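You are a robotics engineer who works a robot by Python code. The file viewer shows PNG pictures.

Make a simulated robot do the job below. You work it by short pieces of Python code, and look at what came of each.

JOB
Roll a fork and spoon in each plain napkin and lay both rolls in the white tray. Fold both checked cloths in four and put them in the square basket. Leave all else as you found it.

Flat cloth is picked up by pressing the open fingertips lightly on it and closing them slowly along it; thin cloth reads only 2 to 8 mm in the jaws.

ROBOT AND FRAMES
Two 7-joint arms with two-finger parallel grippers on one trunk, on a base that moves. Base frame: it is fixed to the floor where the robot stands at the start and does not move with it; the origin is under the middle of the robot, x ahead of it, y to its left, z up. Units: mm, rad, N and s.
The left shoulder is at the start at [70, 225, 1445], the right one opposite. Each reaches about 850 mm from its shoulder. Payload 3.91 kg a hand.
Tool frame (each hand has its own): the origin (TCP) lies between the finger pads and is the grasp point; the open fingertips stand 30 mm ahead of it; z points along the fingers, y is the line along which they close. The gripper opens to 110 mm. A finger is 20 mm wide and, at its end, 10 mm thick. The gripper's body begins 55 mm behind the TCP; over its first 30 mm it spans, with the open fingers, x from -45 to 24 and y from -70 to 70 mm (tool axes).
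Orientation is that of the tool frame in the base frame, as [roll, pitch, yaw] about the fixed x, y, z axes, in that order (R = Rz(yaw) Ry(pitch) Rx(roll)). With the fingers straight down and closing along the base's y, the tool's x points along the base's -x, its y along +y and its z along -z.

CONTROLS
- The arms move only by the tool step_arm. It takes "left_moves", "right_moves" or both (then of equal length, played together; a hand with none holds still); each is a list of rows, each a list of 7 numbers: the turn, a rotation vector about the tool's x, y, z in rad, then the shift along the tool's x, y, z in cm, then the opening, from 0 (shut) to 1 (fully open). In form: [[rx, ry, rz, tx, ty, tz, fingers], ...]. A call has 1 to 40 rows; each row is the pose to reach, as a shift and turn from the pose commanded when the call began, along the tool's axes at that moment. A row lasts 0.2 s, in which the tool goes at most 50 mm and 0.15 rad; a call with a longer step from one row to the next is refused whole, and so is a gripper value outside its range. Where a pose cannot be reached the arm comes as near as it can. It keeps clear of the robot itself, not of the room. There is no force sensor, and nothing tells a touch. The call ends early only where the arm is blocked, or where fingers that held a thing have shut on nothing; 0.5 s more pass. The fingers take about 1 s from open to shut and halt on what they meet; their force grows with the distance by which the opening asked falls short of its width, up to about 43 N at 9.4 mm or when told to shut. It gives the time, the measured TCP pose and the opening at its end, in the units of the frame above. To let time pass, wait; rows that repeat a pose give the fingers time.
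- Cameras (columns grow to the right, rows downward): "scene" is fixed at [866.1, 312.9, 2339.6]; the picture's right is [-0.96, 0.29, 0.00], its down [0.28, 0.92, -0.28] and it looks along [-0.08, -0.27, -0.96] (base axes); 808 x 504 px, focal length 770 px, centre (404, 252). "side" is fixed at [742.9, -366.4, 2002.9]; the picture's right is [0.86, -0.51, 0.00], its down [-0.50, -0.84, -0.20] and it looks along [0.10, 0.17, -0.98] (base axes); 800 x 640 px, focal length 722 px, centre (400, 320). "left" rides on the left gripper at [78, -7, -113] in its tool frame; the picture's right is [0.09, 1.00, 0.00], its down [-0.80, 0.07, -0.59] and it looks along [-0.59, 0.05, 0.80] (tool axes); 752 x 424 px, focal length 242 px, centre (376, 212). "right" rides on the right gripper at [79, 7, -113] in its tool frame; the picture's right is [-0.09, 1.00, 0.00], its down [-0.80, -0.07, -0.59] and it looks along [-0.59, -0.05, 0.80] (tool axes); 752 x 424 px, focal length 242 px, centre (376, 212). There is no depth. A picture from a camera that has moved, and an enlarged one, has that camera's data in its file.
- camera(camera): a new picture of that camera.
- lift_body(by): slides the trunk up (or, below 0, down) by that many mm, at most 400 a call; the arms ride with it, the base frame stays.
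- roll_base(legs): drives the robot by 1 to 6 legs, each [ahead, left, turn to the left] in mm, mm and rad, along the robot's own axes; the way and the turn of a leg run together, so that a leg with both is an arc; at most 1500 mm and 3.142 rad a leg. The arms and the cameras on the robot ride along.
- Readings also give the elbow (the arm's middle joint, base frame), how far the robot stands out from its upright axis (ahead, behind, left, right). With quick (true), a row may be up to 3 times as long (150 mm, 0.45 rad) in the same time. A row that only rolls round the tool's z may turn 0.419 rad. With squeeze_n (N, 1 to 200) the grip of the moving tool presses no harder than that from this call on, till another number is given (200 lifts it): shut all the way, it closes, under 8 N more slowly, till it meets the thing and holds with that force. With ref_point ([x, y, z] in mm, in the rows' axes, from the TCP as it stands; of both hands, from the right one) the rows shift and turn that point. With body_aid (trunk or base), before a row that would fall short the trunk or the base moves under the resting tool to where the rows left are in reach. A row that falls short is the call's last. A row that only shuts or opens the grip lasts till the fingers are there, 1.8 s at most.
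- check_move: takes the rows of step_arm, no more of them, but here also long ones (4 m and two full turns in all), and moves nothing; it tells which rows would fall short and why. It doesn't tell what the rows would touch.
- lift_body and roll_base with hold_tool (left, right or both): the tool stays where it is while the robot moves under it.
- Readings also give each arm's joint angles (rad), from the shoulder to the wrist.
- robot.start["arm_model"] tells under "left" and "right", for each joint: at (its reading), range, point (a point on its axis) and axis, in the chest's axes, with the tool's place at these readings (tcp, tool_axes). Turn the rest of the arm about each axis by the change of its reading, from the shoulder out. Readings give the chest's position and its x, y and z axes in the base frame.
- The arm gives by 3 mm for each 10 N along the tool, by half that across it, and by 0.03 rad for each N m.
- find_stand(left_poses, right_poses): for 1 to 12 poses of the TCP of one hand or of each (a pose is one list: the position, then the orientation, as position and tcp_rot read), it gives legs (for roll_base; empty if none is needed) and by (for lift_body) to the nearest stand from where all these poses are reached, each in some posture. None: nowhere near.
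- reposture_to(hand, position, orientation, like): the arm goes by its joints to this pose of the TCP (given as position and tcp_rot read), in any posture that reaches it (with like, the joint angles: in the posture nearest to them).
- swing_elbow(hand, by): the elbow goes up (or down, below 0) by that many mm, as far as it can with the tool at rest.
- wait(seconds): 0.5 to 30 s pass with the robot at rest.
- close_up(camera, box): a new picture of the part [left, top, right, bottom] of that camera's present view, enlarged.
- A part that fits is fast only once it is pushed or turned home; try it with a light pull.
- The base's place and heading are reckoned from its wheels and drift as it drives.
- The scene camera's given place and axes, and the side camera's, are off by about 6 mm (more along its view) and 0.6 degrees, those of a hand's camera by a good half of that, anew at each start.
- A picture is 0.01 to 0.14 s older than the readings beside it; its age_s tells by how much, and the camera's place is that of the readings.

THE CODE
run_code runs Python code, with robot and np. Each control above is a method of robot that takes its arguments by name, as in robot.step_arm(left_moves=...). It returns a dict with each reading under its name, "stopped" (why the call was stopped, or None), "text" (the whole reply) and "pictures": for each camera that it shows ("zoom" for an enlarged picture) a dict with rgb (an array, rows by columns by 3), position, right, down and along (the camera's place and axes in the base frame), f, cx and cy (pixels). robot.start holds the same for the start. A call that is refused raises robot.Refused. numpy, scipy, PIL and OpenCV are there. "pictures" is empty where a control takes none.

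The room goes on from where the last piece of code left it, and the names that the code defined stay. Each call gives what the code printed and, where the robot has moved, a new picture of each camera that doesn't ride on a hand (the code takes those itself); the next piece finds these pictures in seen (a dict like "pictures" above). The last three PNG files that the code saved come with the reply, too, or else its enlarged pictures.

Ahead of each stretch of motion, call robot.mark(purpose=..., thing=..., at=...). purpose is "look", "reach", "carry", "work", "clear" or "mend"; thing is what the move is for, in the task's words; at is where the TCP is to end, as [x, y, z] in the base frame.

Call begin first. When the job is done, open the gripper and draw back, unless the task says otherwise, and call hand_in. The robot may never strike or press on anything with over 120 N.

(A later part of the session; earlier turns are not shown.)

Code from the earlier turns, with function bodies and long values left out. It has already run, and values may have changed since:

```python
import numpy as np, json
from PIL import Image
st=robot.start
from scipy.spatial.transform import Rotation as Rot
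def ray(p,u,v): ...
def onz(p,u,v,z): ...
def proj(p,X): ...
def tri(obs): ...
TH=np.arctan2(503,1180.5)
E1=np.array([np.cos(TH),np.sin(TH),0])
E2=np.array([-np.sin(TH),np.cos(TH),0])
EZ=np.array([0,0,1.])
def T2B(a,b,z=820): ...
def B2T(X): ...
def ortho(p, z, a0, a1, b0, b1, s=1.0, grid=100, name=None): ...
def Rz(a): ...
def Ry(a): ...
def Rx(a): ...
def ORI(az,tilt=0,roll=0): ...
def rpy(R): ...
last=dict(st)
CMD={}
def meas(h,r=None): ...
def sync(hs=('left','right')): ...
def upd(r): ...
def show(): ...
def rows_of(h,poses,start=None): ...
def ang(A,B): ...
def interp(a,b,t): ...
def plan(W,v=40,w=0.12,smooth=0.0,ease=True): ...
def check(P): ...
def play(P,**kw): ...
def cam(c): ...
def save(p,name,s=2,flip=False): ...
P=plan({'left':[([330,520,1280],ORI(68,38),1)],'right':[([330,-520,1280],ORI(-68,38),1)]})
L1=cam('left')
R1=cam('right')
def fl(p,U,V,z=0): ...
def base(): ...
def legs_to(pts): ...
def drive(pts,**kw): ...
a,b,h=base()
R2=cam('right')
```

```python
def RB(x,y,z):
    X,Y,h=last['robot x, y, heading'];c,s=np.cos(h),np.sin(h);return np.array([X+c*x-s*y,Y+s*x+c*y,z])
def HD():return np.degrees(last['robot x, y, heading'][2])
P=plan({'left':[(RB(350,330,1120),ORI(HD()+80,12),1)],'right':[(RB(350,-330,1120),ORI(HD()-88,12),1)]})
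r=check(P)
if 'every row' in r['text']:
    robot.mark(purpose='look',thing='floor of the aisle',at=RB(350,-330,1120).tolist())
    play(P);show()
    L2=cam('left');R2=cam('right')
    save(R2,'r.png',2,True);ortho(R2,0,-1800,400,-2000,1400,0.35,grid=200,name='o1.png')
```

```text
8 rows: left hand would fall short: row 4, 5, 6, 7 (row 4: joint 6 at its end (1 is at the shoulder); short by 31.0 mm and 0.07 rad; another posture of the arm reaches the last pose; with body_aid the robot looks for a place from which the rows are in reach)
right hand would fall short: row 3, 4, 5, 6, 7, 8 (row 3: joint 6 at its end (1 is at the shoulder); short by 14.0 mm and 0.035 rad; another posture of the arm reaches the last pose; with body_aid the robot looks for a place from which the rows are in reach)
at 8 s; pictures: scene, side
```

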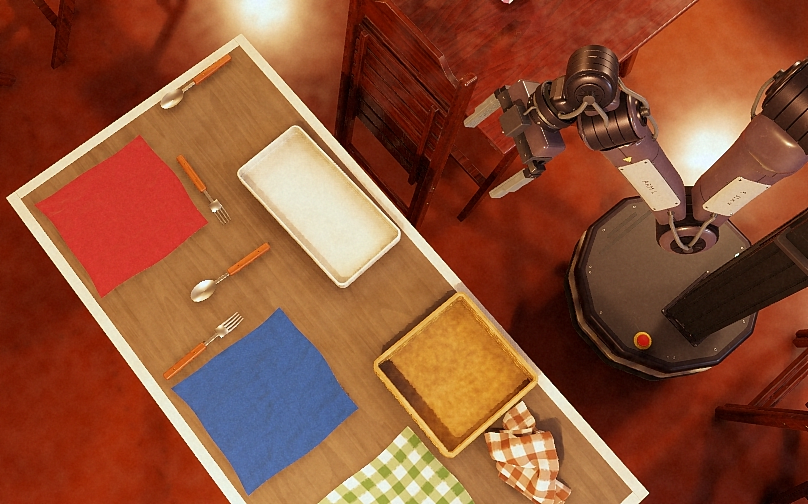

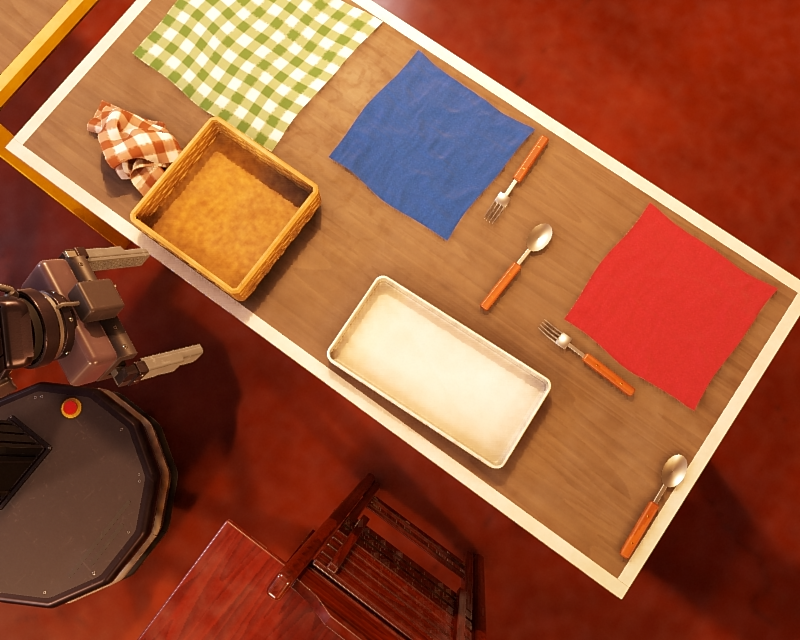

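```python
P=plan({'left':[(RB(400,380,1100),ORI(HD()+72,12),1)],'right':[(RB(390,-380,1100),ORI(HD()-80,12),1)]})
r=check(P)
if 'every row' in r['text']:
    robot.mark(purpose='look',thing='floor of the aisle',at=RB(390,-380,1100).tolist())
    play(P);show()
    L2=cam('left');R2=cam('right')
    save(R2,'r.png',2,True);ortho(R2,0,-1800,400,-2000,1400,0.35,grid=200,name='o1.png')
```

```text
7 rows: every row is in reach
left pos [ 508.9 -216.3 1100.3] cmd-err [1.2 0.2 0.3] z [0.21, 0.02, -0.98] w 110.0 q [-0.091, 0.11, 0.335, 2.084, -0.112, -1.906, 1.042] elb [267.0, 47.0, 1147.0]
right pos [-193.7 -507.  1100.6] cmd-err [0.8 0.3 0.6] z [-0.17, -0.11, -0.98] w 110.0 q [-0.127, 0.169, 0.272, 2.103, 0.012, -1.936, 1.134] elb [-238.0, -158.0, 1150.0]
t 10.1 base [0.8, 1.0, -1.165] chest [1.4, -3.1, 1445.1] out [470.0, 260.0, 420.0, 410.0] stopped None
at 10 s; pictures: scene, side, r.png, o1.png
```

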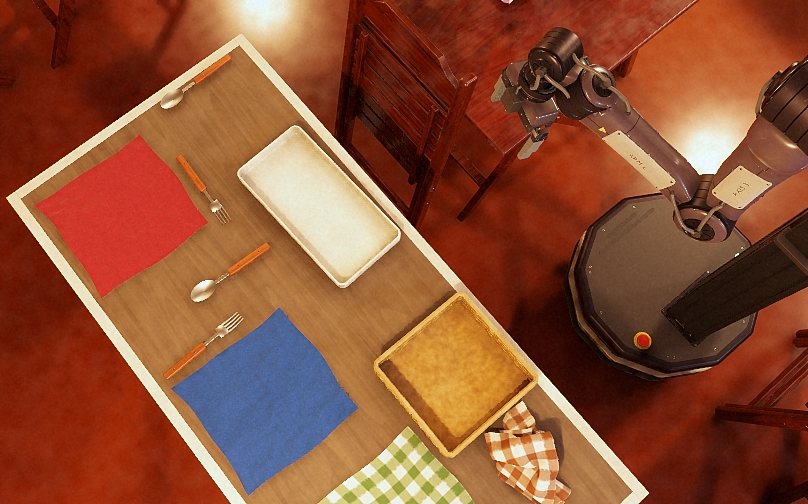

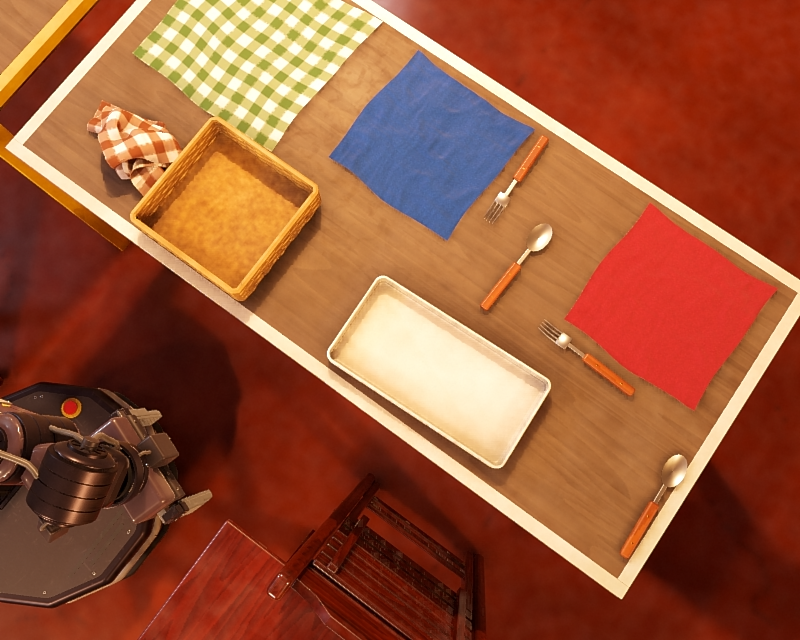

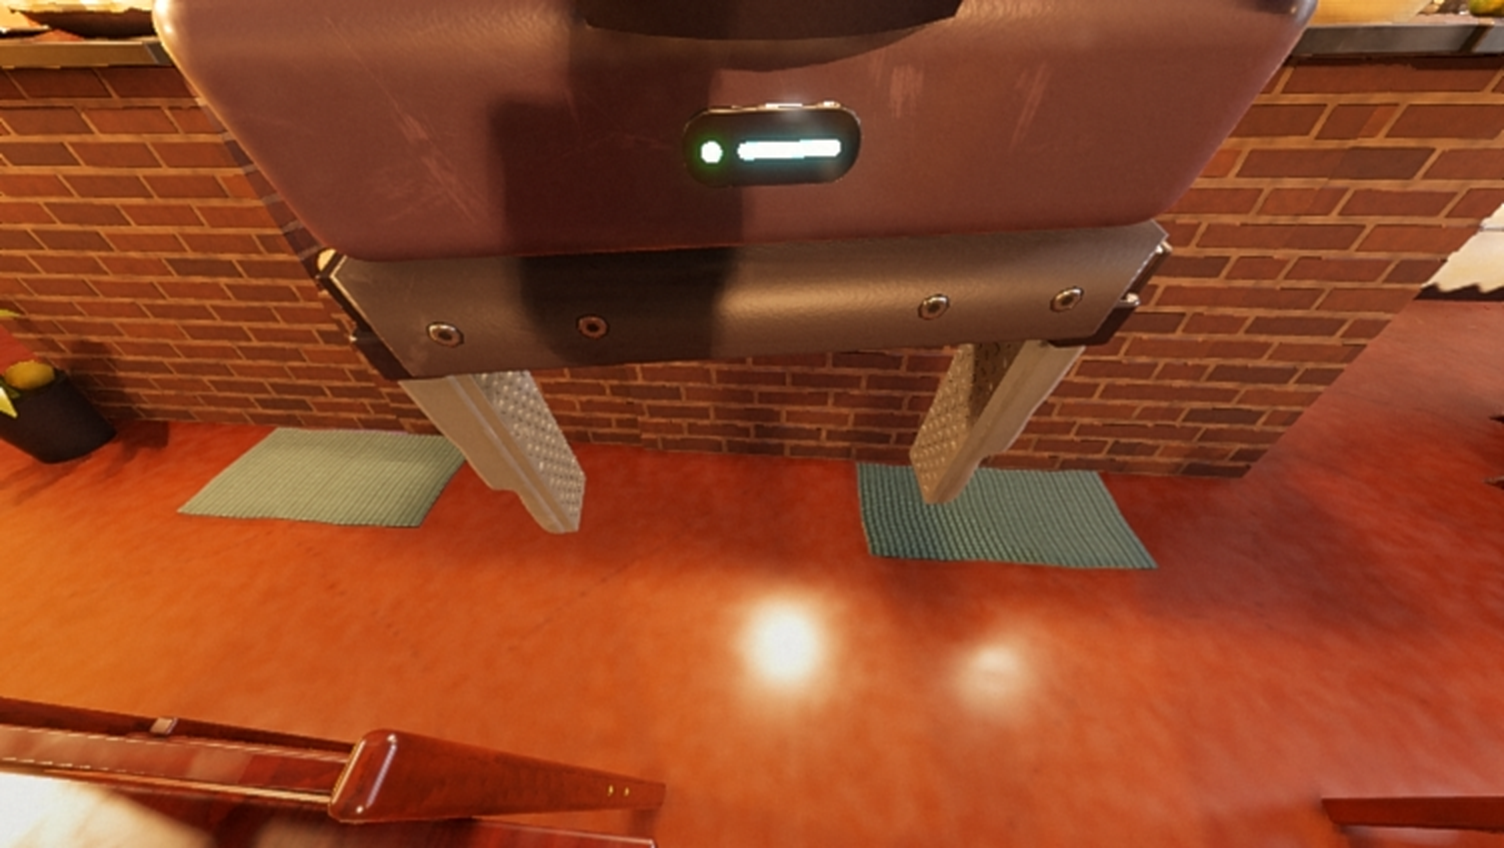

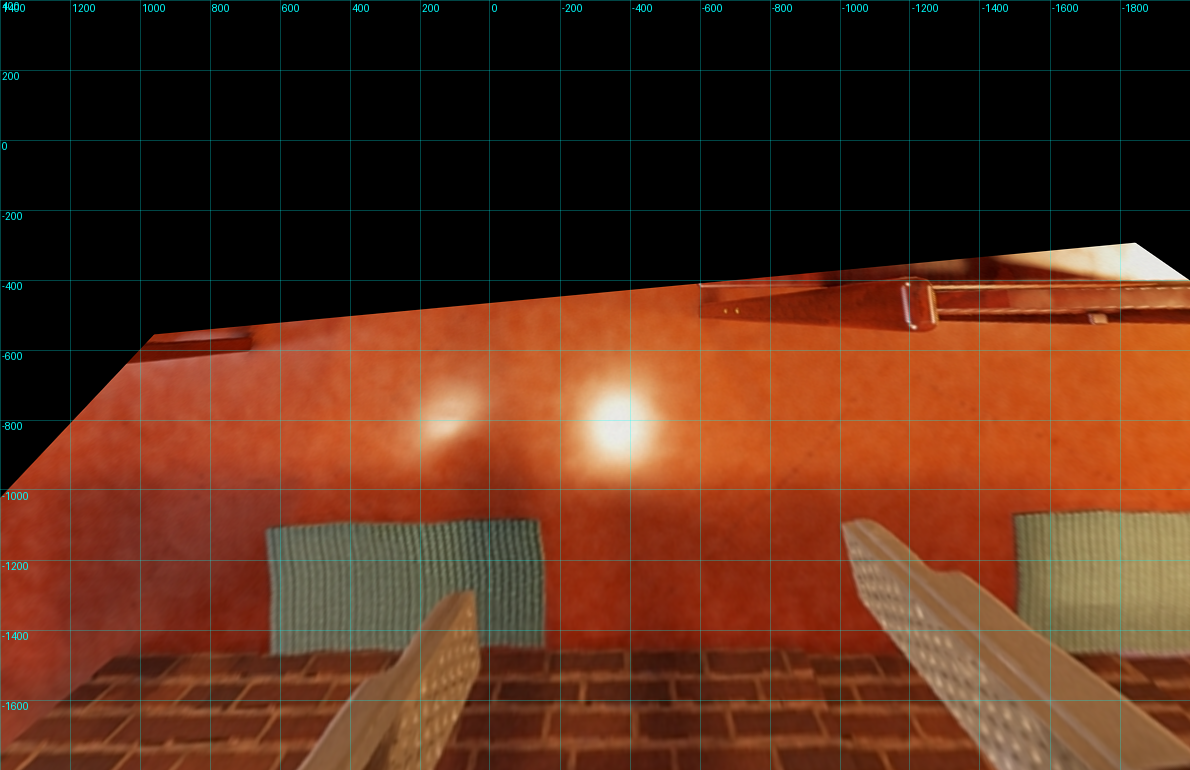

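```python
robot.mark(purpose='reach',thing='work side of the table',at=T2B(1100,-800,1000).tolist())
h=base()[2]
drive([(-560,-130,h),(-860,-430,h),(-860,-1140,h),(-580,-1420,h),(-150,-1420,h)]);show()
L3=cam('left')
save(L3,'l.png',2,True);ortho(L3,0,0,2600,-2800,0,0.35,grid=200,name='o1.png');ortho(L3,820,0,1600,-2200,-400,0.5,grid=100,name='o2.png')
```

```text
legs [[128.92, -561.52, 0.0], [299.1, -300.9, 0.0], [710.0, -2.13, 0.0], [280.84, 279.16, 0.0], [1.29, 430.0, 0.0]]
base [ -166.8 -1424.5   -91. ] None
left pos [  910.3 -1602.   1101. ] cmd-err [0. 0. 0.] z [0.21, 0.01, -0.98] w 110.0 q [-0.093, 0.11, 0.335, 2.084, -0.112, -1.906, 1.042] elb [676.0, -1332.0, 1147.0]
right pos [  201.8 -1878.1  1099.7] cmd-err [0. 0. 0.] z [-0.18, -0.11, -0.98] w 110.0 q [-0.127, 0.169, 0.272, 2.103, 0.012, -1.936, 1.134] elb [167.0, -1527.0, 1150.0]
t 24.8 base [405.0, -1375.9, -1.185] chest [406.7, -1378.7, 1445.1] out [470.0, 260.0, 420.0, 410.0] stopped None
at 25 s; pictures: scene, side, l.png, o1.png, o2.png
```

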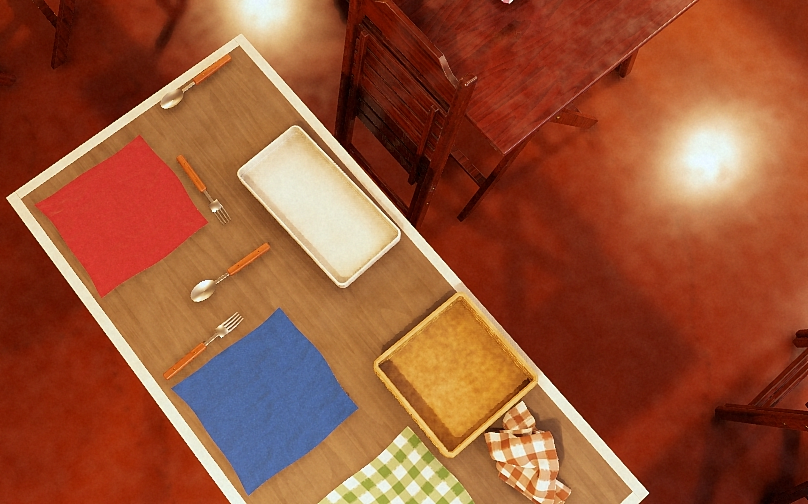

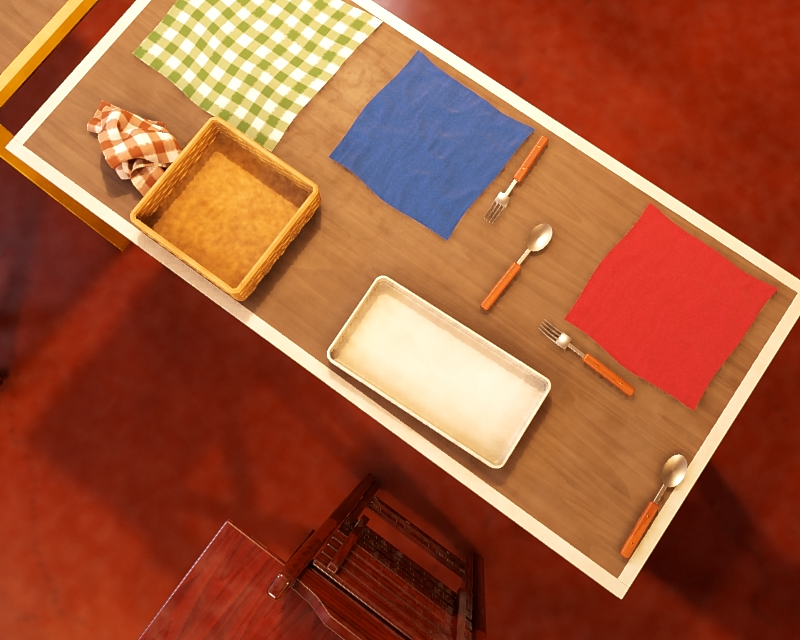

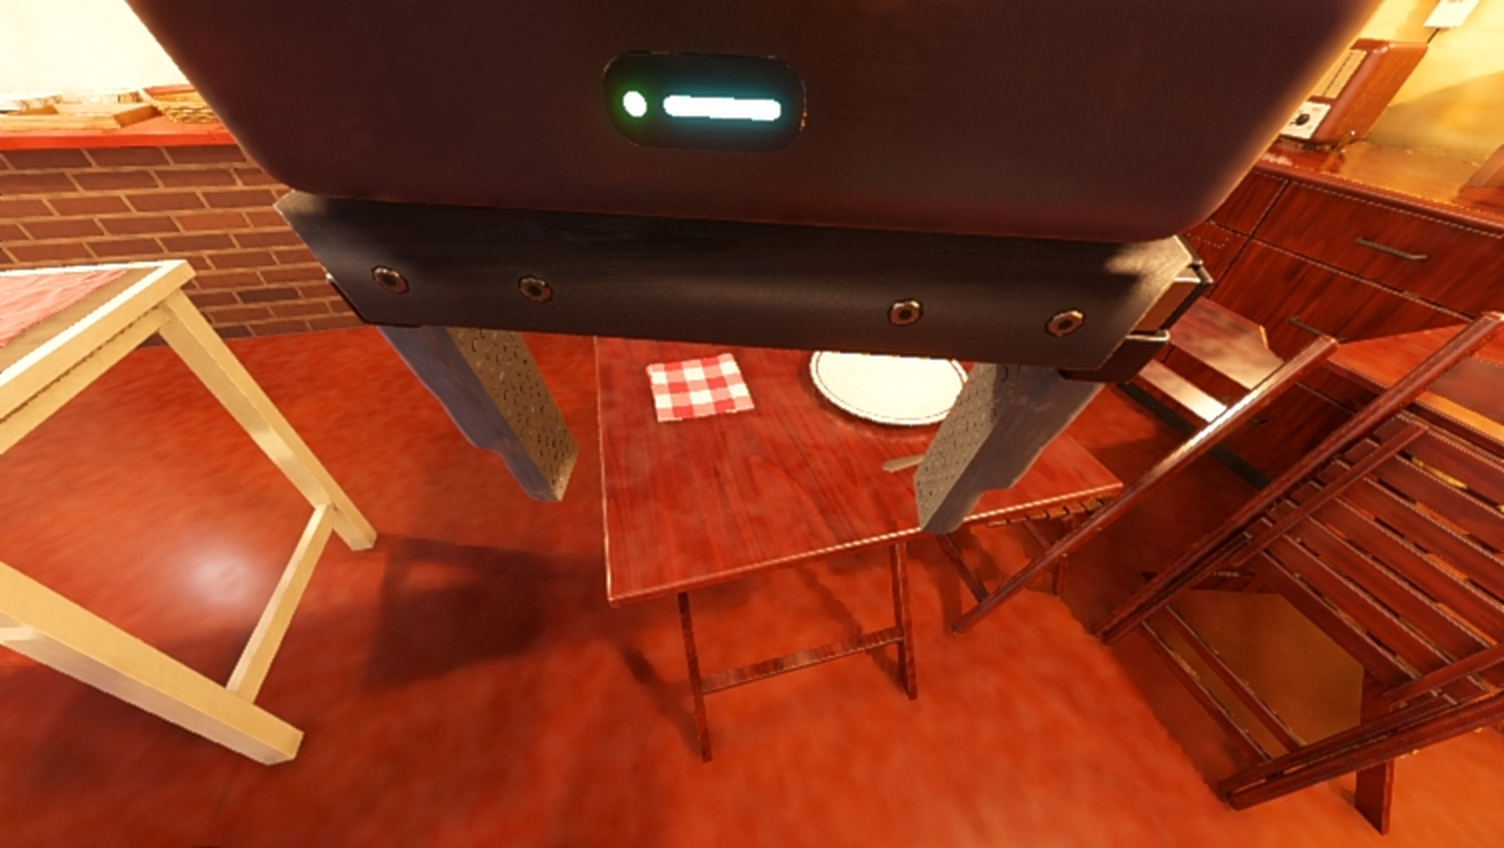

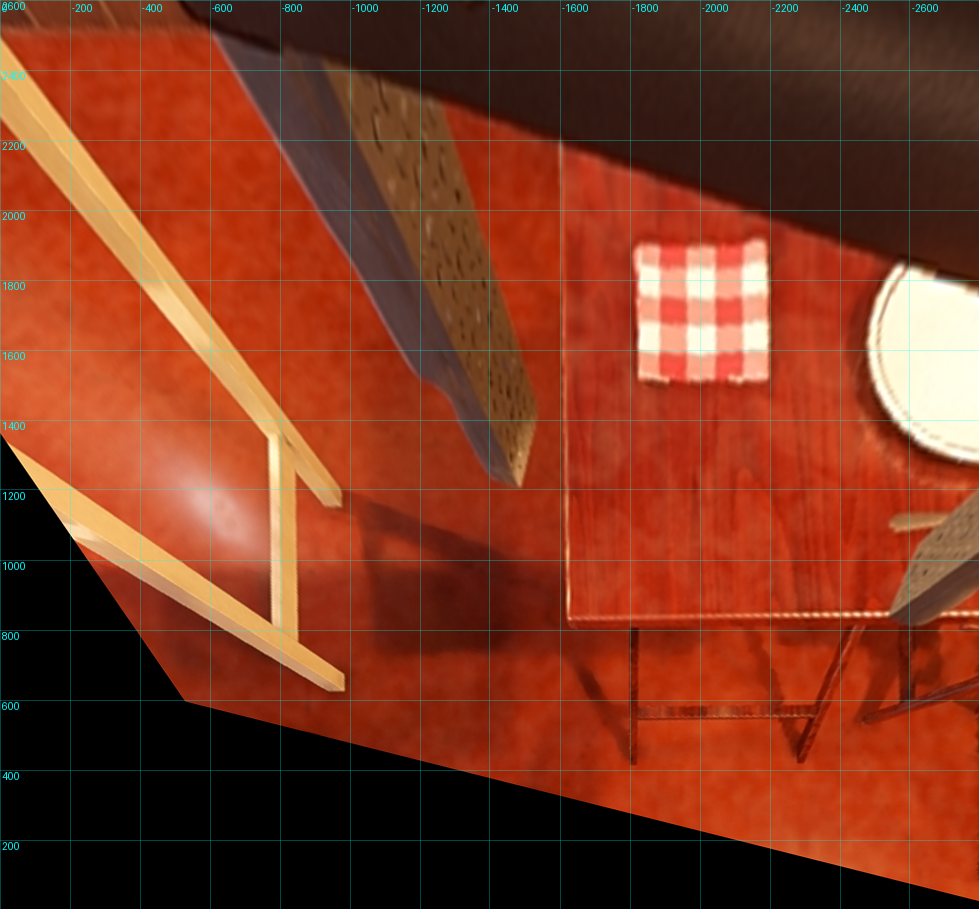

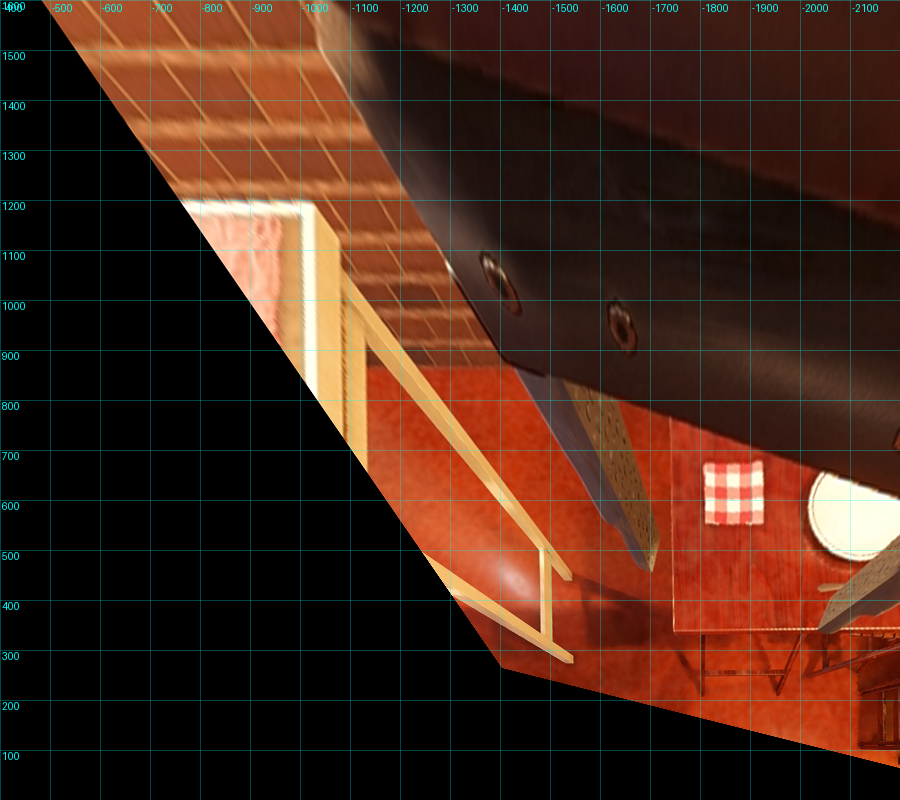

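```python
from scipy.optimize import least_squares
AM=st['arm_model']
def fk(h,q):
    m=AM[h];R=np.eye(3);t=np.zeros(3);pts=[]
    for i in range(7):
        ax=np.array(m['axis'][i]);ax=ax/np.linalg.norm(ax);p=np.array(m['point'][i])
        pts.append(R@p+t)
        Ri=Rot.from_rotvec(ax*(q[i]-m['at'][i])).as_matrix()
        t=R@(p-Ri@p)+t;R=R@Ri
    return R@np.array(m['tcp'])+t,R@np.array(m['tool_axes']).T,np.array(pts)
def ik(h,p,R,q0,wq=0.5,margin=0.03):
    rg=np.array(AM[h]['range']);lo=rg[:,0]+margin;hi=rg[:,1]-margin;q0=np.clip(q0,lo+1e-4,hi-1e-4)
    def f(q):
        P_,R_,_=fk(h,q);return np.r_[P_-p,300*Rot.from_matrix(R.T@R_).as_rotvec(),wq*(q-q0)]
    s=least_squares(f,q0,bounds=(lo,hi));return s.x,np.linalg.norm(s.fun[:6])
for h in('left','right'):
    p,R,pts=fk(h,last[h+'_joint angles']);C=np.array(last['chest axes']).T
    print(h,C@p+last['chest position'],meas(h)[0],ang(C@R,meas(h)[1]))
def zoom(c,box,name):
    r=robot.close_up(camera=c,box=box);p=r['pictures']['zoom'];Image.fromarray(p['rgb']).save(name);return p
Z1=zoom('side',[465,120,625,320],'z1.png');Z2=zoom('side',[530,300,720,570],'z2.png');Z3=zoom('side',[70,85,200,205],'z3.png')
```

```text
left [  908.3 -1599.   1102.3] [  910.3 -1602.   1101. ] 0.0018696890312687813
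right [  200.  -1875.6  1101. ] [  201.8 -1878.1  1099.7] 0.0023642505374392264
at 25 s; pictures: z1.png, z2.png, z3.png
```

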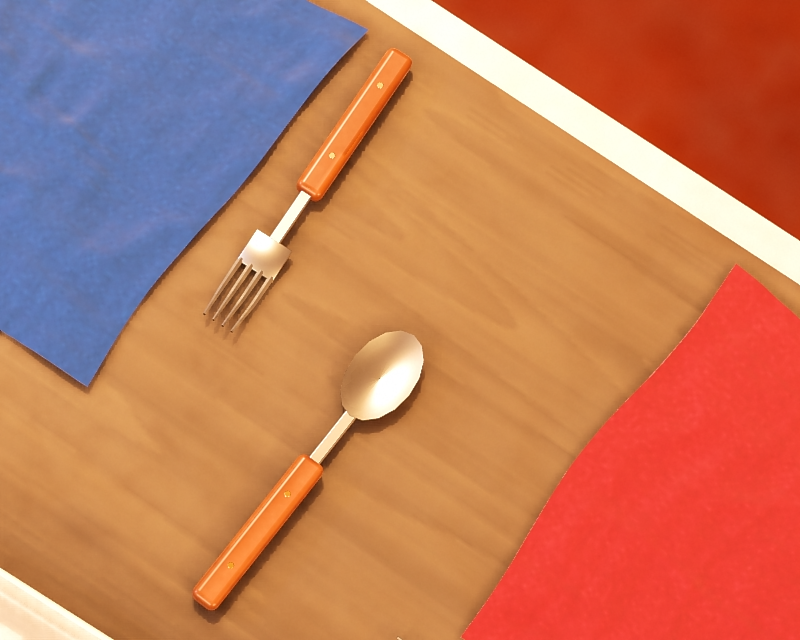

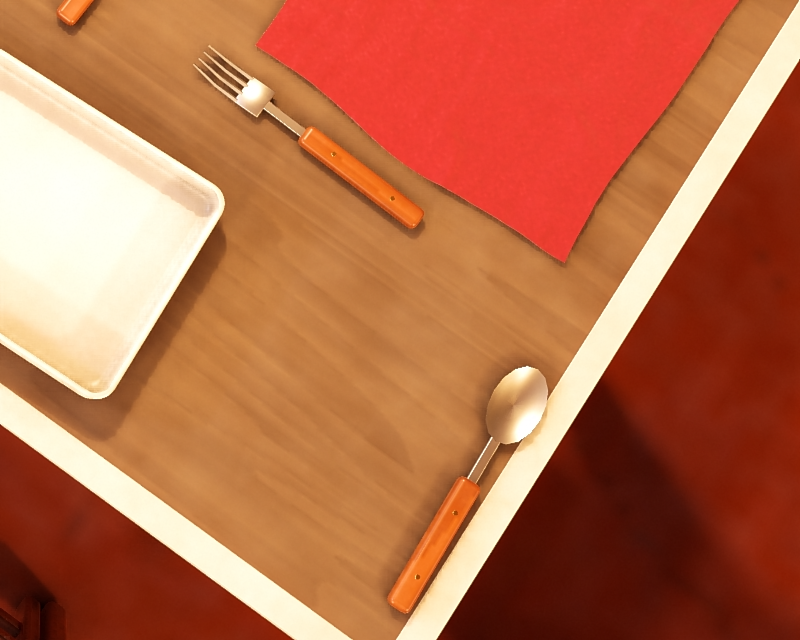

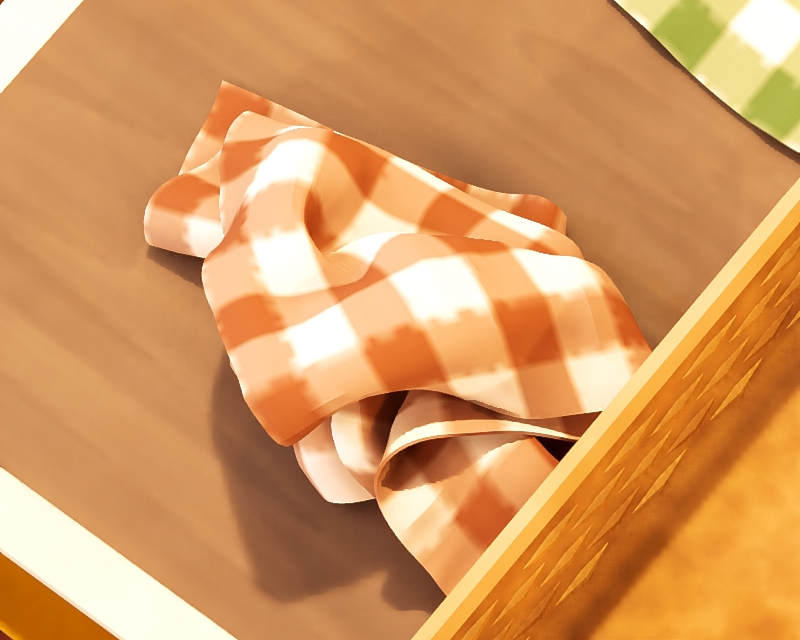

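```python
THD=np.degrees(TH)
def TO(az,tilt=0,roll=0):return ORI(az+THD,tilt,roll)
def HOR(phi,pitch=0):
    # tool points to -a, camera up at phi=0; phi>0 rolls the top toward +b (deg)
    return Rot.from_rotvec(-E1*np.radians(phi)).as_matrix()@TO(0,-90+pitch)
print(np.round(HOR(0).T@np.c_[E1,E2,EZ],2).tolist(),np.round(HOR(30).T@np.c_[E1,E2,EZ],2).tolist())
def virt(stand,p,R):
    A,B,H,cz=stand;c=T2B(A,B,0);Rv=Rz(H+THD)
    X,Y,h=last['robot x, y, heading'];Rc=Rz(np.degrees(h))
    return Rc@Rv.T@(p-c)+np.array([X,Y,last['chest position'][2]-cz]),Rc@Rv.T@R
def vcheck(stand,W):
    r=robot.check_move(**{h+'_moves':rows_of(h,[(*virt(stand,p,R),1) for p,R in W[h]]) for h in W});return r['text']
def simik(h,stand,poses,q0):
    A,B,H,cz=stand;c=T2B(A,B,cz);Rv=Rz(H+THD);out=[];q=np.array(q0)
    for p,R in poses:
        q,e=ik(h,Rv.T@(p-c),Rv.T@R,q,wq=2);out.append((q,e,B2T(Rv@fk(h,q)[2][3]+c)))
    return out
stand=(1480,-1080,135,1280)
for d,b0 in((1,-860),(-1,-813)):
    poses=[(T2B(1130,b0,900),TO(180)),(T2B(1150,b0,900),TO(180,45)),(T2B(1160,b0,900),HOR(180))]+[(T2B(1160,b0,880),HOR(180-d*x)) for x in(60,120,180)]
    poses+=[(T2B(1160,b0+d*130*x/360,840),HOR(d*x)) for x in range(0,361,20)]
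    print(d,vcheck(stand,{'right':poses}))
    for q,e,el in simik('right',stand,poses,[0,0.1,0,1.6,0,-1.5,0.3])[::2]:print(np.round(q,2).tolist(),round(e,1),el)
```

```text
[[-0.0, -0.0, 1.0], [-0.0, 1.0, 0.0], [-1.0, -0.0, -0.0]] [[-0.0, 0.5, 0.87], [-0.0, 0.87, -0.5], [-1.0, -0.0, -0.0]]
1 right hand would fall short: row 1, 2, 5, 6, 9, 10, 11, 12, 13, 14, 15, 16, 17, 18, 19, 20, 21, 22, 23, 24, 25 (row 1: the arm would meet the robot's body; short by 135.0 mm and 0.611 rad; another posture of the arm reaches the last pose; with body_aid the robot looks for a place from which the rows are in reach)
[0.21, -0.26, -0.64, 1.54, -0.26, -1.88, 0.14] 0.0 [1477.1 -883.2 1003. ]
[-0.31, 0.29, -0.7, 1.77, -0.04, 0.22, 0.01] 0.0 [1696.7 -872.4  998. ]
[-0.01, 0.48, -1.14, 1.68, 0.4, 0.23, -1.79] 0.0 [1673.9 -782.5 1005.3]
[0.13, 0.45, -1.35, 1.5, 0.59, 0.28, -2.68] 0.0 [1643.6 -763.5 1005. ]
[0.04, 0.45, -1.17, 1.52, 0.44, 0.33, -2.07] 0.0 [1659.  -780.2 1002.1]
[-0.05, 0.42, -0.99, 1.53, 0.26, 0.37, -1.46] 0.0 [1669.9 -800.3  998.9]
[-0.13, 0.36, -0.81, 1.53, 0.08, 0.39, -0.86] 0.0 [1675.1 -823.4  995.4]
[-0.19, 0.29, -0.62, 1.52, -0.12, 0.39, -0.28] 0.0 [1673.4 -848.3  991.6]
[-0.23, 0.2, -0.45, 1.5, -0.33, 0.37, 0.3] 0.0 [1663.9 -872.9  988.1]
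[-0.25, 0.1, -0.27, 1.46, -0.53, 0.33, 0.89] 0.0 [1647.1 -895.   985.3]
[-0.23, -0.01, -0.11, 1.42, -0.71, 0.27, 1.47] 0.0 [1624.5 -912.4  983.8]
[-0.2, -0.11, 0.06, 1.37, -0.88, 0.19, 2.07] 0.0 [1598.6 -923.6  983.8]
[-0.15, -0.19, 0.21, 1.31, -1.02, 0.1, 2.68] 0.0 [1572.1 -928.3  985.4]
-1 right hand would fall short: row 1, 2, 20 (row 1: the arm would meet the robot's body; short by 155.0 mm and 0.768 rad; another posture of the arm reaches the last pose; with body_aid the robot looks for a place from which the rows are in reach)
[0.24, -0.25, -0.53, 1.53, -0.28, -1.87, 0.06] 0.0 [1473.  -871.4 1004.6]
[-0.38, 0.09, -0.34, 1.74, -0.44, 0.18, -0.13] 0.0 [1673.5 -923.6  994.9]
[-0.41, -0.28, 0.03, 1.6, -0.89, 0.05, 1.64] 0.0 [1602.4 -998.1 1006.8]
[-0.33, -0.32, 0.15, 1.41, -0.99, 0.08, 2.55] 0.0 [1579.2 -990.3 1003.5]
[-0.37, -0.22, -0.01, 1.45, -0.84, 0.17, 1.94] 0.0 [1607.1 -982.  1000.2]
[-0.39, -0.11, -0.18, 1.49, -0.67, 0.25, 1.33] 0.0 [1633.3 -967.   997.3]
[-0.39, -0.0, -0.35, 1.51, -0.48, 0.32, 0.74] 0.0 [1655.  -946.1  995.1]
[-0.36, 0.1, -0.52, 1.53, -0.28, 0.36, 0.15] 0.0 [1669.7 -921.2  993.4]
[-0.31, 0.19, -0.69, 1.54, -0.08, 0.38, -0.43] 0.0 [1676.5 -894.7  992.2]
[-0.23, 0.26, -0.87, 1.54, 0.12, 0.38, -1.02] 0.0 [1675.4 -869.   991.1]
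[-0.15, 0.3, -1.05, 1.52, 0.31, 0.36, -1.61] 0.0 [1667.3 -845.6  990.2]
[-0.06, 0.32, -1.23, 1.5, 0.49, 0.32, -2.22] 0.0 [1653.4 -825.7  989.6]
[0.04, 0.32, -1.41, 1.47, 0.65, 0.27, -2.82] 0.0 [1635.  -809.8  989.4]
at 25 s; pictures: scene, side
```

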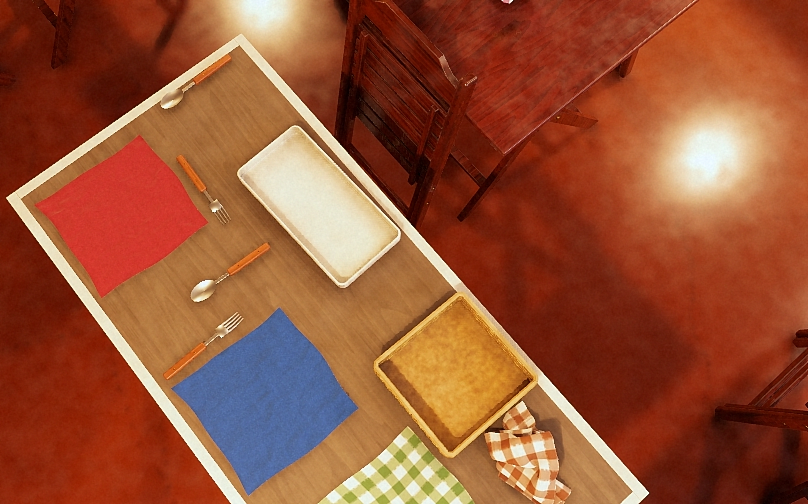

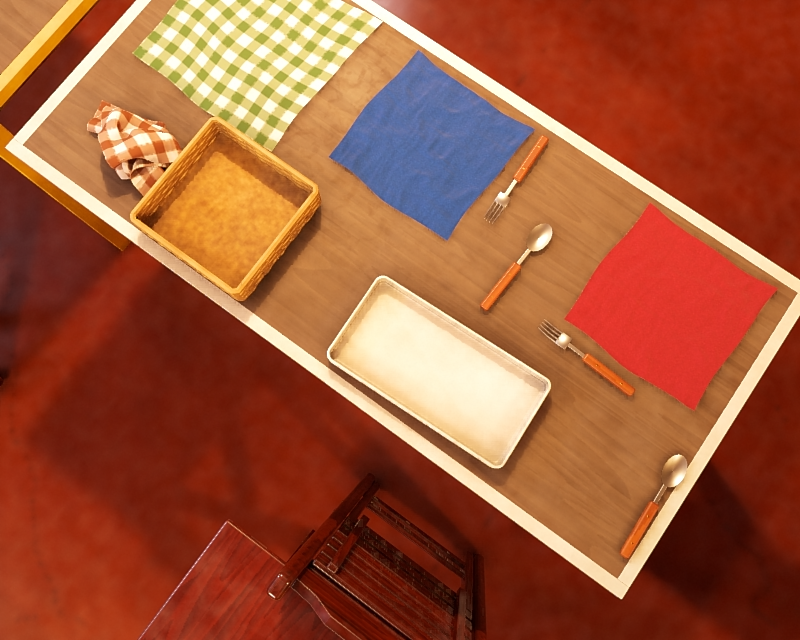

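```python
def test(stand,d,b0,be):
    poses=[(T2B(1130,be+60,1000),TO(110)),(T2B(1130,be,900),TO(150)),(T2B(1130,be,855),TO(180)),(T2B(1130,b0+d*70,880),TO(180)),(T2B(1150,b0,910),TO(180,45)),(T2B(1160,b0,900),HOR(180))]+[(T2B(1160,b0,880),HOR(180-d*x)) for x in(45,90,135,180)]
    poses+=[(T2B(1160,b0+d*130*x/360,840),HOR(d*x)) for x in range(0,361,15)]
    t=vcheck(stand,{'right':poses});print(stand,d,t[:260])
for stand in[(1480,-1080,135,1280),(1520,-1000,135,1280),(1480,-1000,150,1280),(1520,-950,150,1280),(1480,-1080,120,1280),(1520,-1050,120,1280),(1520,-1000,135,1380),(1520,-1000,135,1180)]:
    test(stand,1,-860,-950);test(stand,-1,-813,-720)
```

```text
(1480, -1080, 135, 1280) 1 right hand would fall short: row 1, 2, 3, 4, 5, 8, 19, 20, 21, 22, 23, 24, 25, 26, 27, 28, 29, 30, 31, 32, 33, 34, 35 (row 1: joint 6 at its end (1 is at the shoulder); short by 407.0 mm and 0.803 rad; another posture of the arm reaches the last pose; with bod
(1480, -1080, 135, 1280) -1 right hand would fall short: row 1, 2, 3, 4, 5, 28 (row 1: joint 6 at its end (1 is at the shoulder); short by 288.0 mm and 0.768 rad; another posture of the arm reaches the last pose; with body_aid the robot looks for a place from which the rows are in reach)
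(1520, -1000, 135, 1280) 1 right hand would fall short: row 1, 2, 3, 4, 5, 8, 19, 20, 21, 22, 23, 24, 25, 26, 27, 28, 29, 30, 31, 32, 33, 34, 35 (row 1: joint 6 at its end (1 is at the shoulder); short by 484.0 mm and 0.82 rad; another posture of the arm reaches the last pose; with body
(1520, -1000, 135, 1280) -1 right hand would fall short: row 1, 2, 3, 4, 5, 28 (row 1: joint 6 at its end (1 is at the shoulder); short by 352.0 mm and 0.785 rad; another posture of the arm reaches the last pose; with body_aid the robot looks for a place from which the rows are in reach)
(1480, -1000, 150, 1280) 1 right hand would fall short: row 1, 2, 3, 4, 5, 8, 18, 19, 20, 21, 22, 23, 24, 25, 26, 27, 28, 29, 30, 31, 32, 33, 34, 35 (row 1: joint 6 at its end (1 is at the shoulder); short by 380.0 mm and 0.593 rad; another posture of the arm reaches the last pose; with
(1480, -1000, 150, 1280) -1 right hand would fall short: row 1, 2, 3, 4, 29 (row 1: joint 6 at its end (1 is at the shoulder); short by 218.0 mm and 0.576 rad; another posture of the arm reaches the last pose; with body_aid the robot looks for a place from which the rows are in reach)
(1520, -950, 150, 1280) 1 right hand would fall short: row 1, 2, 3, 4, 5, 8, 18, 19, 20, 21, 22, 23, 24, 25, 26, 27, 28, 29, 30, 31, 32, 33, 34, 35 (row 1: joint 6 at its end (1 is at the shoulder); short by 439.0 mm and 0.611 rad; another posture of the arm reaches the last pose; with
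(1520, -950, 150, 1280) -1 right hand would fall short: row 1, 2, 3, 4, 5, 29 (row 1: joint 6 at its end (1 is at the shoulder); short by 273.0 mm and 0.593 rad; another posture of the arm reaches the last pose; with body_aid the robot looks for a place from which the rows are in reach)
(1480, -1080, 120, 1280) 1 right hand would fall short: row 1, 2, 3, 4, 5, 8, 20, 21, 22, 23, 24, 25, 26, 27, 28, 29, 30, 31, 32, 33, 34, 35 (row 1: joint 6 at its end (1 is at the shoulder); short by 488.0 mm and 1.012 rad; another posture of the arm reaches the last pose; with body_ai
(1480, -1080, 120, 1280) -1 right hand would fall short: row 1, 2, 3, 4, 5, 27 (row 1: joint 6 at its end (1 is at the shoulder); short by 403.0 mm and 1.012 rad; another posture of the arm reaches the last pose; with body_aid the robot looks for a place from which the rows are in reach)
(1520, -1050, 120, 1280) 1 right hand would fall short: row 1, 2, 3, 4, 5, 8, 20 (row 1: joint 6 at its end (1 is at the shoulder); short by 536.0 mm and 1.03 rad; another posture of the arm reaches the last pose; with body_aid the robot looks for a place from which the rows are in reac
(1520, -1050, 120, 1280) -1 right hand would fall short: row 1, 2, 3, 4, 5, 27 (row 1: joint 6 at its end (1 is at the shoulder); short by 445.0 mm and 0.995 rad; another posture of the arm reaches the last pose; with body_aid the robot looks for a place from which the rows are in reach)
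(1520, -1000, 135, 1380) 1 right hand would fall short: row 1, 2, 3, 4, 5, 8, 11, 19 (row 1: the arm would meet the robot's body; short by 108.0 mm and 0.175 rad; another posture of the arm reaches the last pose; with body_aid the robot looks for a place from which the rows are in reach
(1520, -1000, 135, 1380) -1 right hand would fall short: row 1, 2, 3, 4, 5, 28, 31, 32, 33, 34, 35 (row 1: the arm would meet the robot's body; short by 24.0 mm and 0.052 rad; the last pose is in reach with the trunk moved by -50.0 mm; with body_aid the robot looks for a place from which
(1520, -1000, 135, 1180) 1 right hand would fall short: row 1, 2, 3, 4, 5, 8, 19, 20, 21, 22, 23, 24, 25, 26, 27, 28, 29, 30, 31, 32, 33, 34, 35 (row 1: joint 6 at its end (1 is at the shoulder); short by 540.0 mm and 0.89 rad; another posture of the arm reaches the last pose; with body
(1520, -1000, 135, 1180) -1 right hand would fall short: row 1, 2, 3, 4, 5, 28 (row 1: joint 6 at its end (1 is at the shoulder); short by 412.0 mm and 0.873 rad; another posture of the arm reaches the last pose; with body_aid the robot looks for a place from which the rows are in reach)
at 25 s; pictures: scene, side
```

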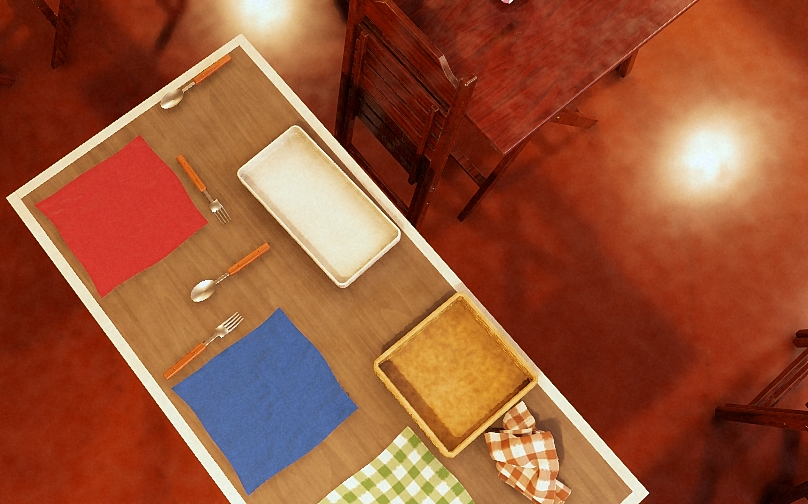

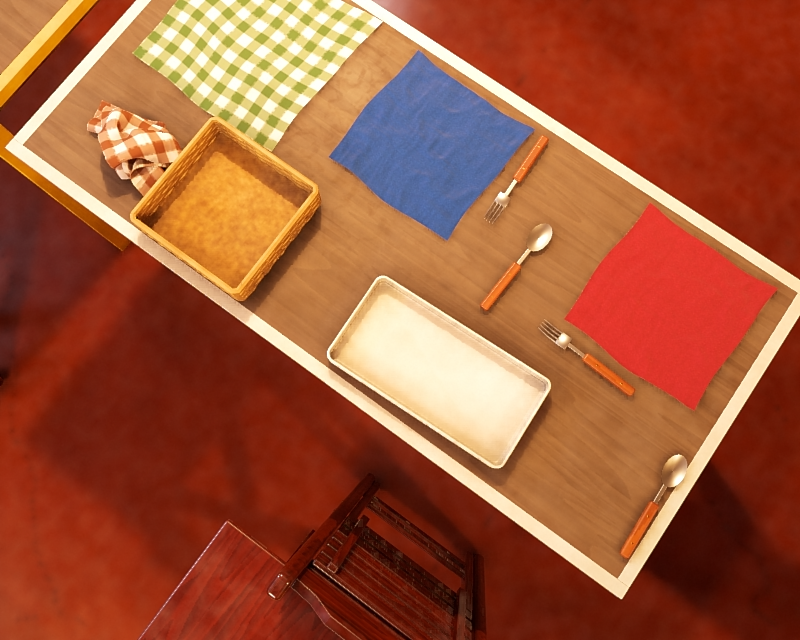

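```python
def test(stand,d,b0,be,pr=True):
    poses=[(T2B(1130,be+120,900),TO(110)),(T2B(1130,be,880),TO(150)),(T2B(1130,be,855),TO(180)),(T2B(1130,b0+d*70,880),TO(180)),(T2B(1150,b0,910),TO(180,45)),(T2B(1160,b0,900),HOR(180))]+[(T2B(1160,b0,880),HOR(180-d*x)) for x in(45,90,135,180)]
    poses+=[(T2B(1160,b0+d*130*x/360,840),HOR(d*x)) for x in range(0,361,15)]
    t=vcheck(stand,{'right':poses});print(stand,d,t.replace('; with body_aid the robot looks for a place from which the rows are in reach','')[28:260])
for stand in[(1480,-1000,135,1380),(1480,-950,135,1380),(1480,-900,150,1380),(1500,-850,165,1380),(1550,-900,150,1380),(1480,-950,135,1330),(1480,-900,150,1330)]:
    test(stand,1,-860,-950);test(stand,-1,-813,-720)
```

```text
(1480, -1000, 135, 1380) 1  row 1, 2, 3, 4, 8, 19, 20, 21, 22, 23, 24, 25, 26, 27, 28, 29, 30, 31, 32, 33, 34, 35 (row 1: the arm would meet the robot's body; short by 39.0 mm and 0.07 rad; another posture of the arm reaches the last pose)
(1480, -1000, 135, 1380) -1  row 4, 28 (row 4: the arm would meet the robot's body; short by 103.0 mm and 0.0 rad; another posture of the arm reaches the last pose)
(1480, -950, 135, 1380) 1  row 1, 2, 3, 4, 5, 8, 19 (row 1: the arm would meet the robot's body; short by 54.0 mm and 0.105 rad; another posture of the arm reaches the last pose)
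(1480, -950, 135, 1380) -1  row 2, 4, 5, 28, 31, 32, 33, 34, 35 (row 2: the arm would meet the robot's body; short by 97.0 mm and 0.559 rad; the last pose is in reach with the trunk moved by -50.0 mm)
(1480, -900, 150, 1380) 1  row 1, 2, 3, 4, 8, 11, 18, 19, 20, 21, 22, 23, 24, 25, 26, 27, 28, 29, 30, 31, 32, 33, 34, 35 (row 1: the arm would meet the robot's body; short by 4.0 mm and 0.0 rad; another posture of the arm reaches the last pose)
(1480, -900, 150, 1380) -1  row 4, 23, 24, 25, 26, 27, 28, 29, 30, 31, 32, 33, 34, 35 (row 4: the arm would meet the robot's body; short by 62.0 mm and 0.0 rad; the last pose is in reach with the trunk moved by -100.0 mm)
(1500, -850, 165, 1380) 1  row 2, 3, 4, 6, 7, 8, 9, 10, 11, 12, 13, 14, 15, 16, 17, 18, 19, 20, 21, 22, 23, 24, 25, 26, 27, 28, 29, 30, 31, 32, 33, 34, 35 (row 2: the arm would meet the robot's body; short by 97.0 mm and 0.559 rad; another posture of the arm
(1500, -850, 165, 1380) -1  row 4, 11, 12, 13, 14, 15, 16, 17, 18, 19, 20, 21, 22, 23, 24, 25, 26, 27, 28, 29, 30, 31, 32, 33, 34, 35 (row 4: the arm would meet the robot's body; short by 30.0 mm and 0.0 rad; the last pose is in reach with the trunk moved by 
(1550, -900, 150, 1380) 1  row 1, 2, 3, 4, 5, 6, 8, 11, 12, 13, 14, 15, 16, 17, 18 (row 1: the arm would meet the robot's body; short by 79.0 mm and 0.105 rad; another posture of the arm reaches the last pose)
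(1550, -900, 150, 1380) -1  row 4, 5, 11, 12, 13, 14, 15, 16, 17, 18, 19, 20, 21, 22, 23, 24, 25, 26, 27, 28, 29, 30, 31, 32, 33, 34, 35 (row 4: the arm would meet the robot's body; short by 112.0 mm and 0.0 rad; the last pose is in reach with the trunk moved
(1480, -950, 135, 1330) 1  row 1, 2, 3, 4, 5, 8, 19 (row 1: the arm would meet the robot's body; short by 62.0 mm and 0.105 rad; another posture of the arm reaches the last pose)
(1480, -950, 135, 1330) -1  row 1, 2, 3, 4, 5, 28 (row 1: the arm would meet the robot's body; short by 22.0 mm and 0.052 rad; another posture of the arm reaches the last pose)
(1480, -900, 150, 1330) 1  row 1, 2, 3, 4, 8, 18, 19, 20, 21, 22, 23, 24, 25, 26, 27, 28, 29, 30, 31, 32, 33, 34, 35 (row 1: the arm would meet the robot's body; short by 11.0 mm and 0.017 rad; another posture of the arm reaches the last pose)
(1480, -900, 150, 1330) -1  row 4, 29, 33, 34, 35 (row 4: the arm would meet the robot's body; short by 59.0 mm and 0.0 rad; the last pose is in reach with the trunk moved by -50.0 mm)
at 25 s; pictures: scene, side
```

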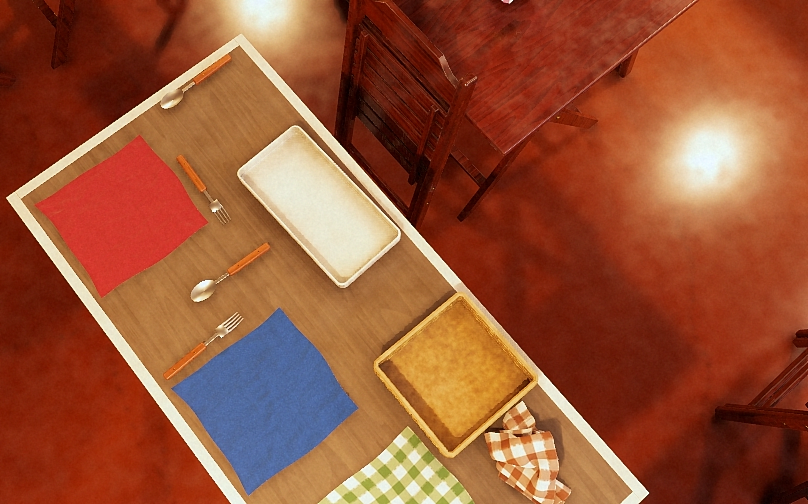

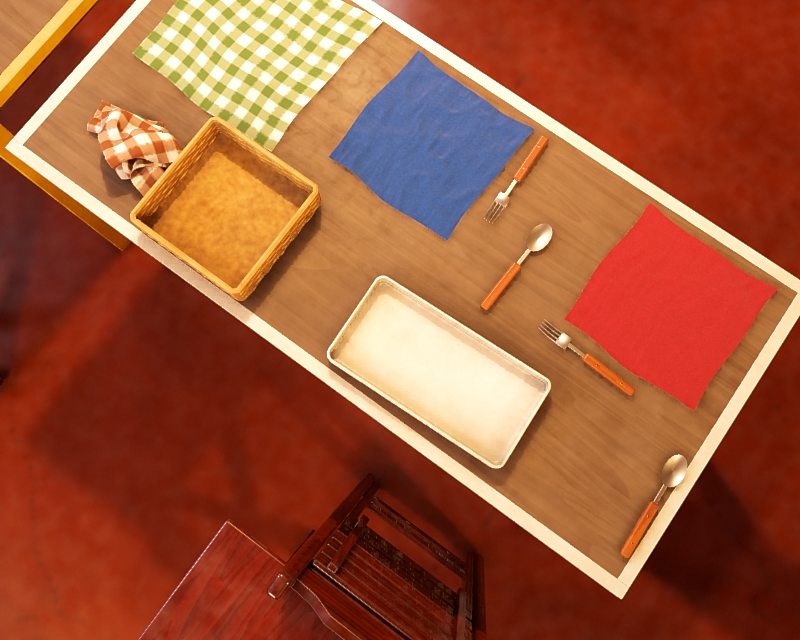

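```python
def rows_of(h,poses,start=None):
    p0,R0=start or CMD[h];out=[];prev=np.zeros(3)
    for p,R,g in poses:
        rv=Rot.from_matrix(R0.T@R).as_rotvec();n=np.linalg.norm(rv)
        if n>1e-6: c=[rv/n*(n+2*np.pi*k) for k in(-2,-1,0,1)]
        else:
            m=np.linalg.norm(prev);c=[rv]+([prev/m*2*np.pi] if m>1e-6 else [])
        rv=min(c,key=lambda x:np.linalg.norm(x-prev));prev=rv
        out.append(list(rv)+list(R0.T@(p-p0)/10)+[float(np.clip(g,0,1))])
    return [[float(x) for x in r] for r in out]
for stand in[(1490,-1150,135,1330),(1490,-1220,135,1330),(1490,-1220,135,1270),(1490,-1100,150,1300),(1490,-1180,150,1300),(1490,-1250,120,1300),(1490,-1050,165,1300)]:
    test(stand,1,-860,-950);test(stand,-1,-813,-720)
```

```text
(1490, -1150, 135, 1330) 1  row 1, 2, 3, 4, 5 (row 1: the arm would meet the robot's body; short by 35.0 mm and 0.087 rad; another posture of the arm reaches the last pose)
(1490, -1150, 135, 1330) -1  row 4, 5 (row 4: the arm would meet the robot's body; short by 50.0 mm and 0.0 rad; another posture of the arm reaches the last pose)
(1490, -1220, 135, 1330) 1  row 1, 2, 3, 4, 5 (row 1: the arm would meet the robot's body; short by 23.0 mm and 0.052 rad; another posture of the arm reaches the last pose)
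(1490, -1220, 135, 1330) -1  row 1 (row 1: the arm is stretched; short by 8.0 mm and 0.017 rad; another posture of the arm reaches the last pose)
(1490, -1220, 135, 1270) 1  row 2, 3, 4, 5 (row 2: the arm would meet the robot's body; short by 84.0 mm and 0.489 rad; another posture of the arm reaches the last pose)
(1490, -1220, 135, 1270) -1  row 4, 5 (row 4: the arm would meet the robot's body; short by 93.0 mm and 0.0 rad; another posture of the arm reaches the last pose)
(1490, -1100, 150, 1300) 1  row 4, 5 (row 4: the arm would meet the robot's body; short by 148.0 mm and 0.0 rad; another posture of the arm reaches the last pose)
(1490, -1100, 150, 1300) -1  row 3, 4, 5 (row 3: the arm would meet the robot's body; short by 22.0 mm and 0.454 rad; another posture of the arm reaches the last pose)
(1490, -1180, 150, 1300) 1  row 3, 4, 5 (row 3: the arm would meet the robot's body; short by 6.0 mm and 0.14 rad; another posture of the arm reaches the last pose)
(1490, -1180, 150, 1300) -1  row 3, 4, 5 (row 3: the arm would meet the robot's body; short by 21.0 mm and 0.454 rad; another posture of the arm reaches the last pose)
(1490, -1250, 120, 1300) 1  row 1, 2, 3, 4, 5, 35 (row 1: the arm would meet the robot's body; short by 104.0 mm and 0.262 rad; another posture of the arm reaches the last pose)
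(1490, -1250, 120, 1300) -1  row 1, 2, 3, 4 (row 1: joint 4 at its end (1 is at the shoulder); short by 83.0 mm and 0.192 rad; another posture of the arm reaches the last pose)
(1490, -1050, 165, 1300) 1  row 4, 5 (row 4: the arm would meet the robot's body; short by 101.0 mm and 0.0 rad; another posture of the arm reaches the last pose)
(1490, -1050, 165, 1300) -1  row 3, 4 (row 3: the arm would meet the robot's body; short by 25.0 mm and 0.524 rad; another posture of the arm reaches the last pose)
at 25 s; pictures: scene, side
```

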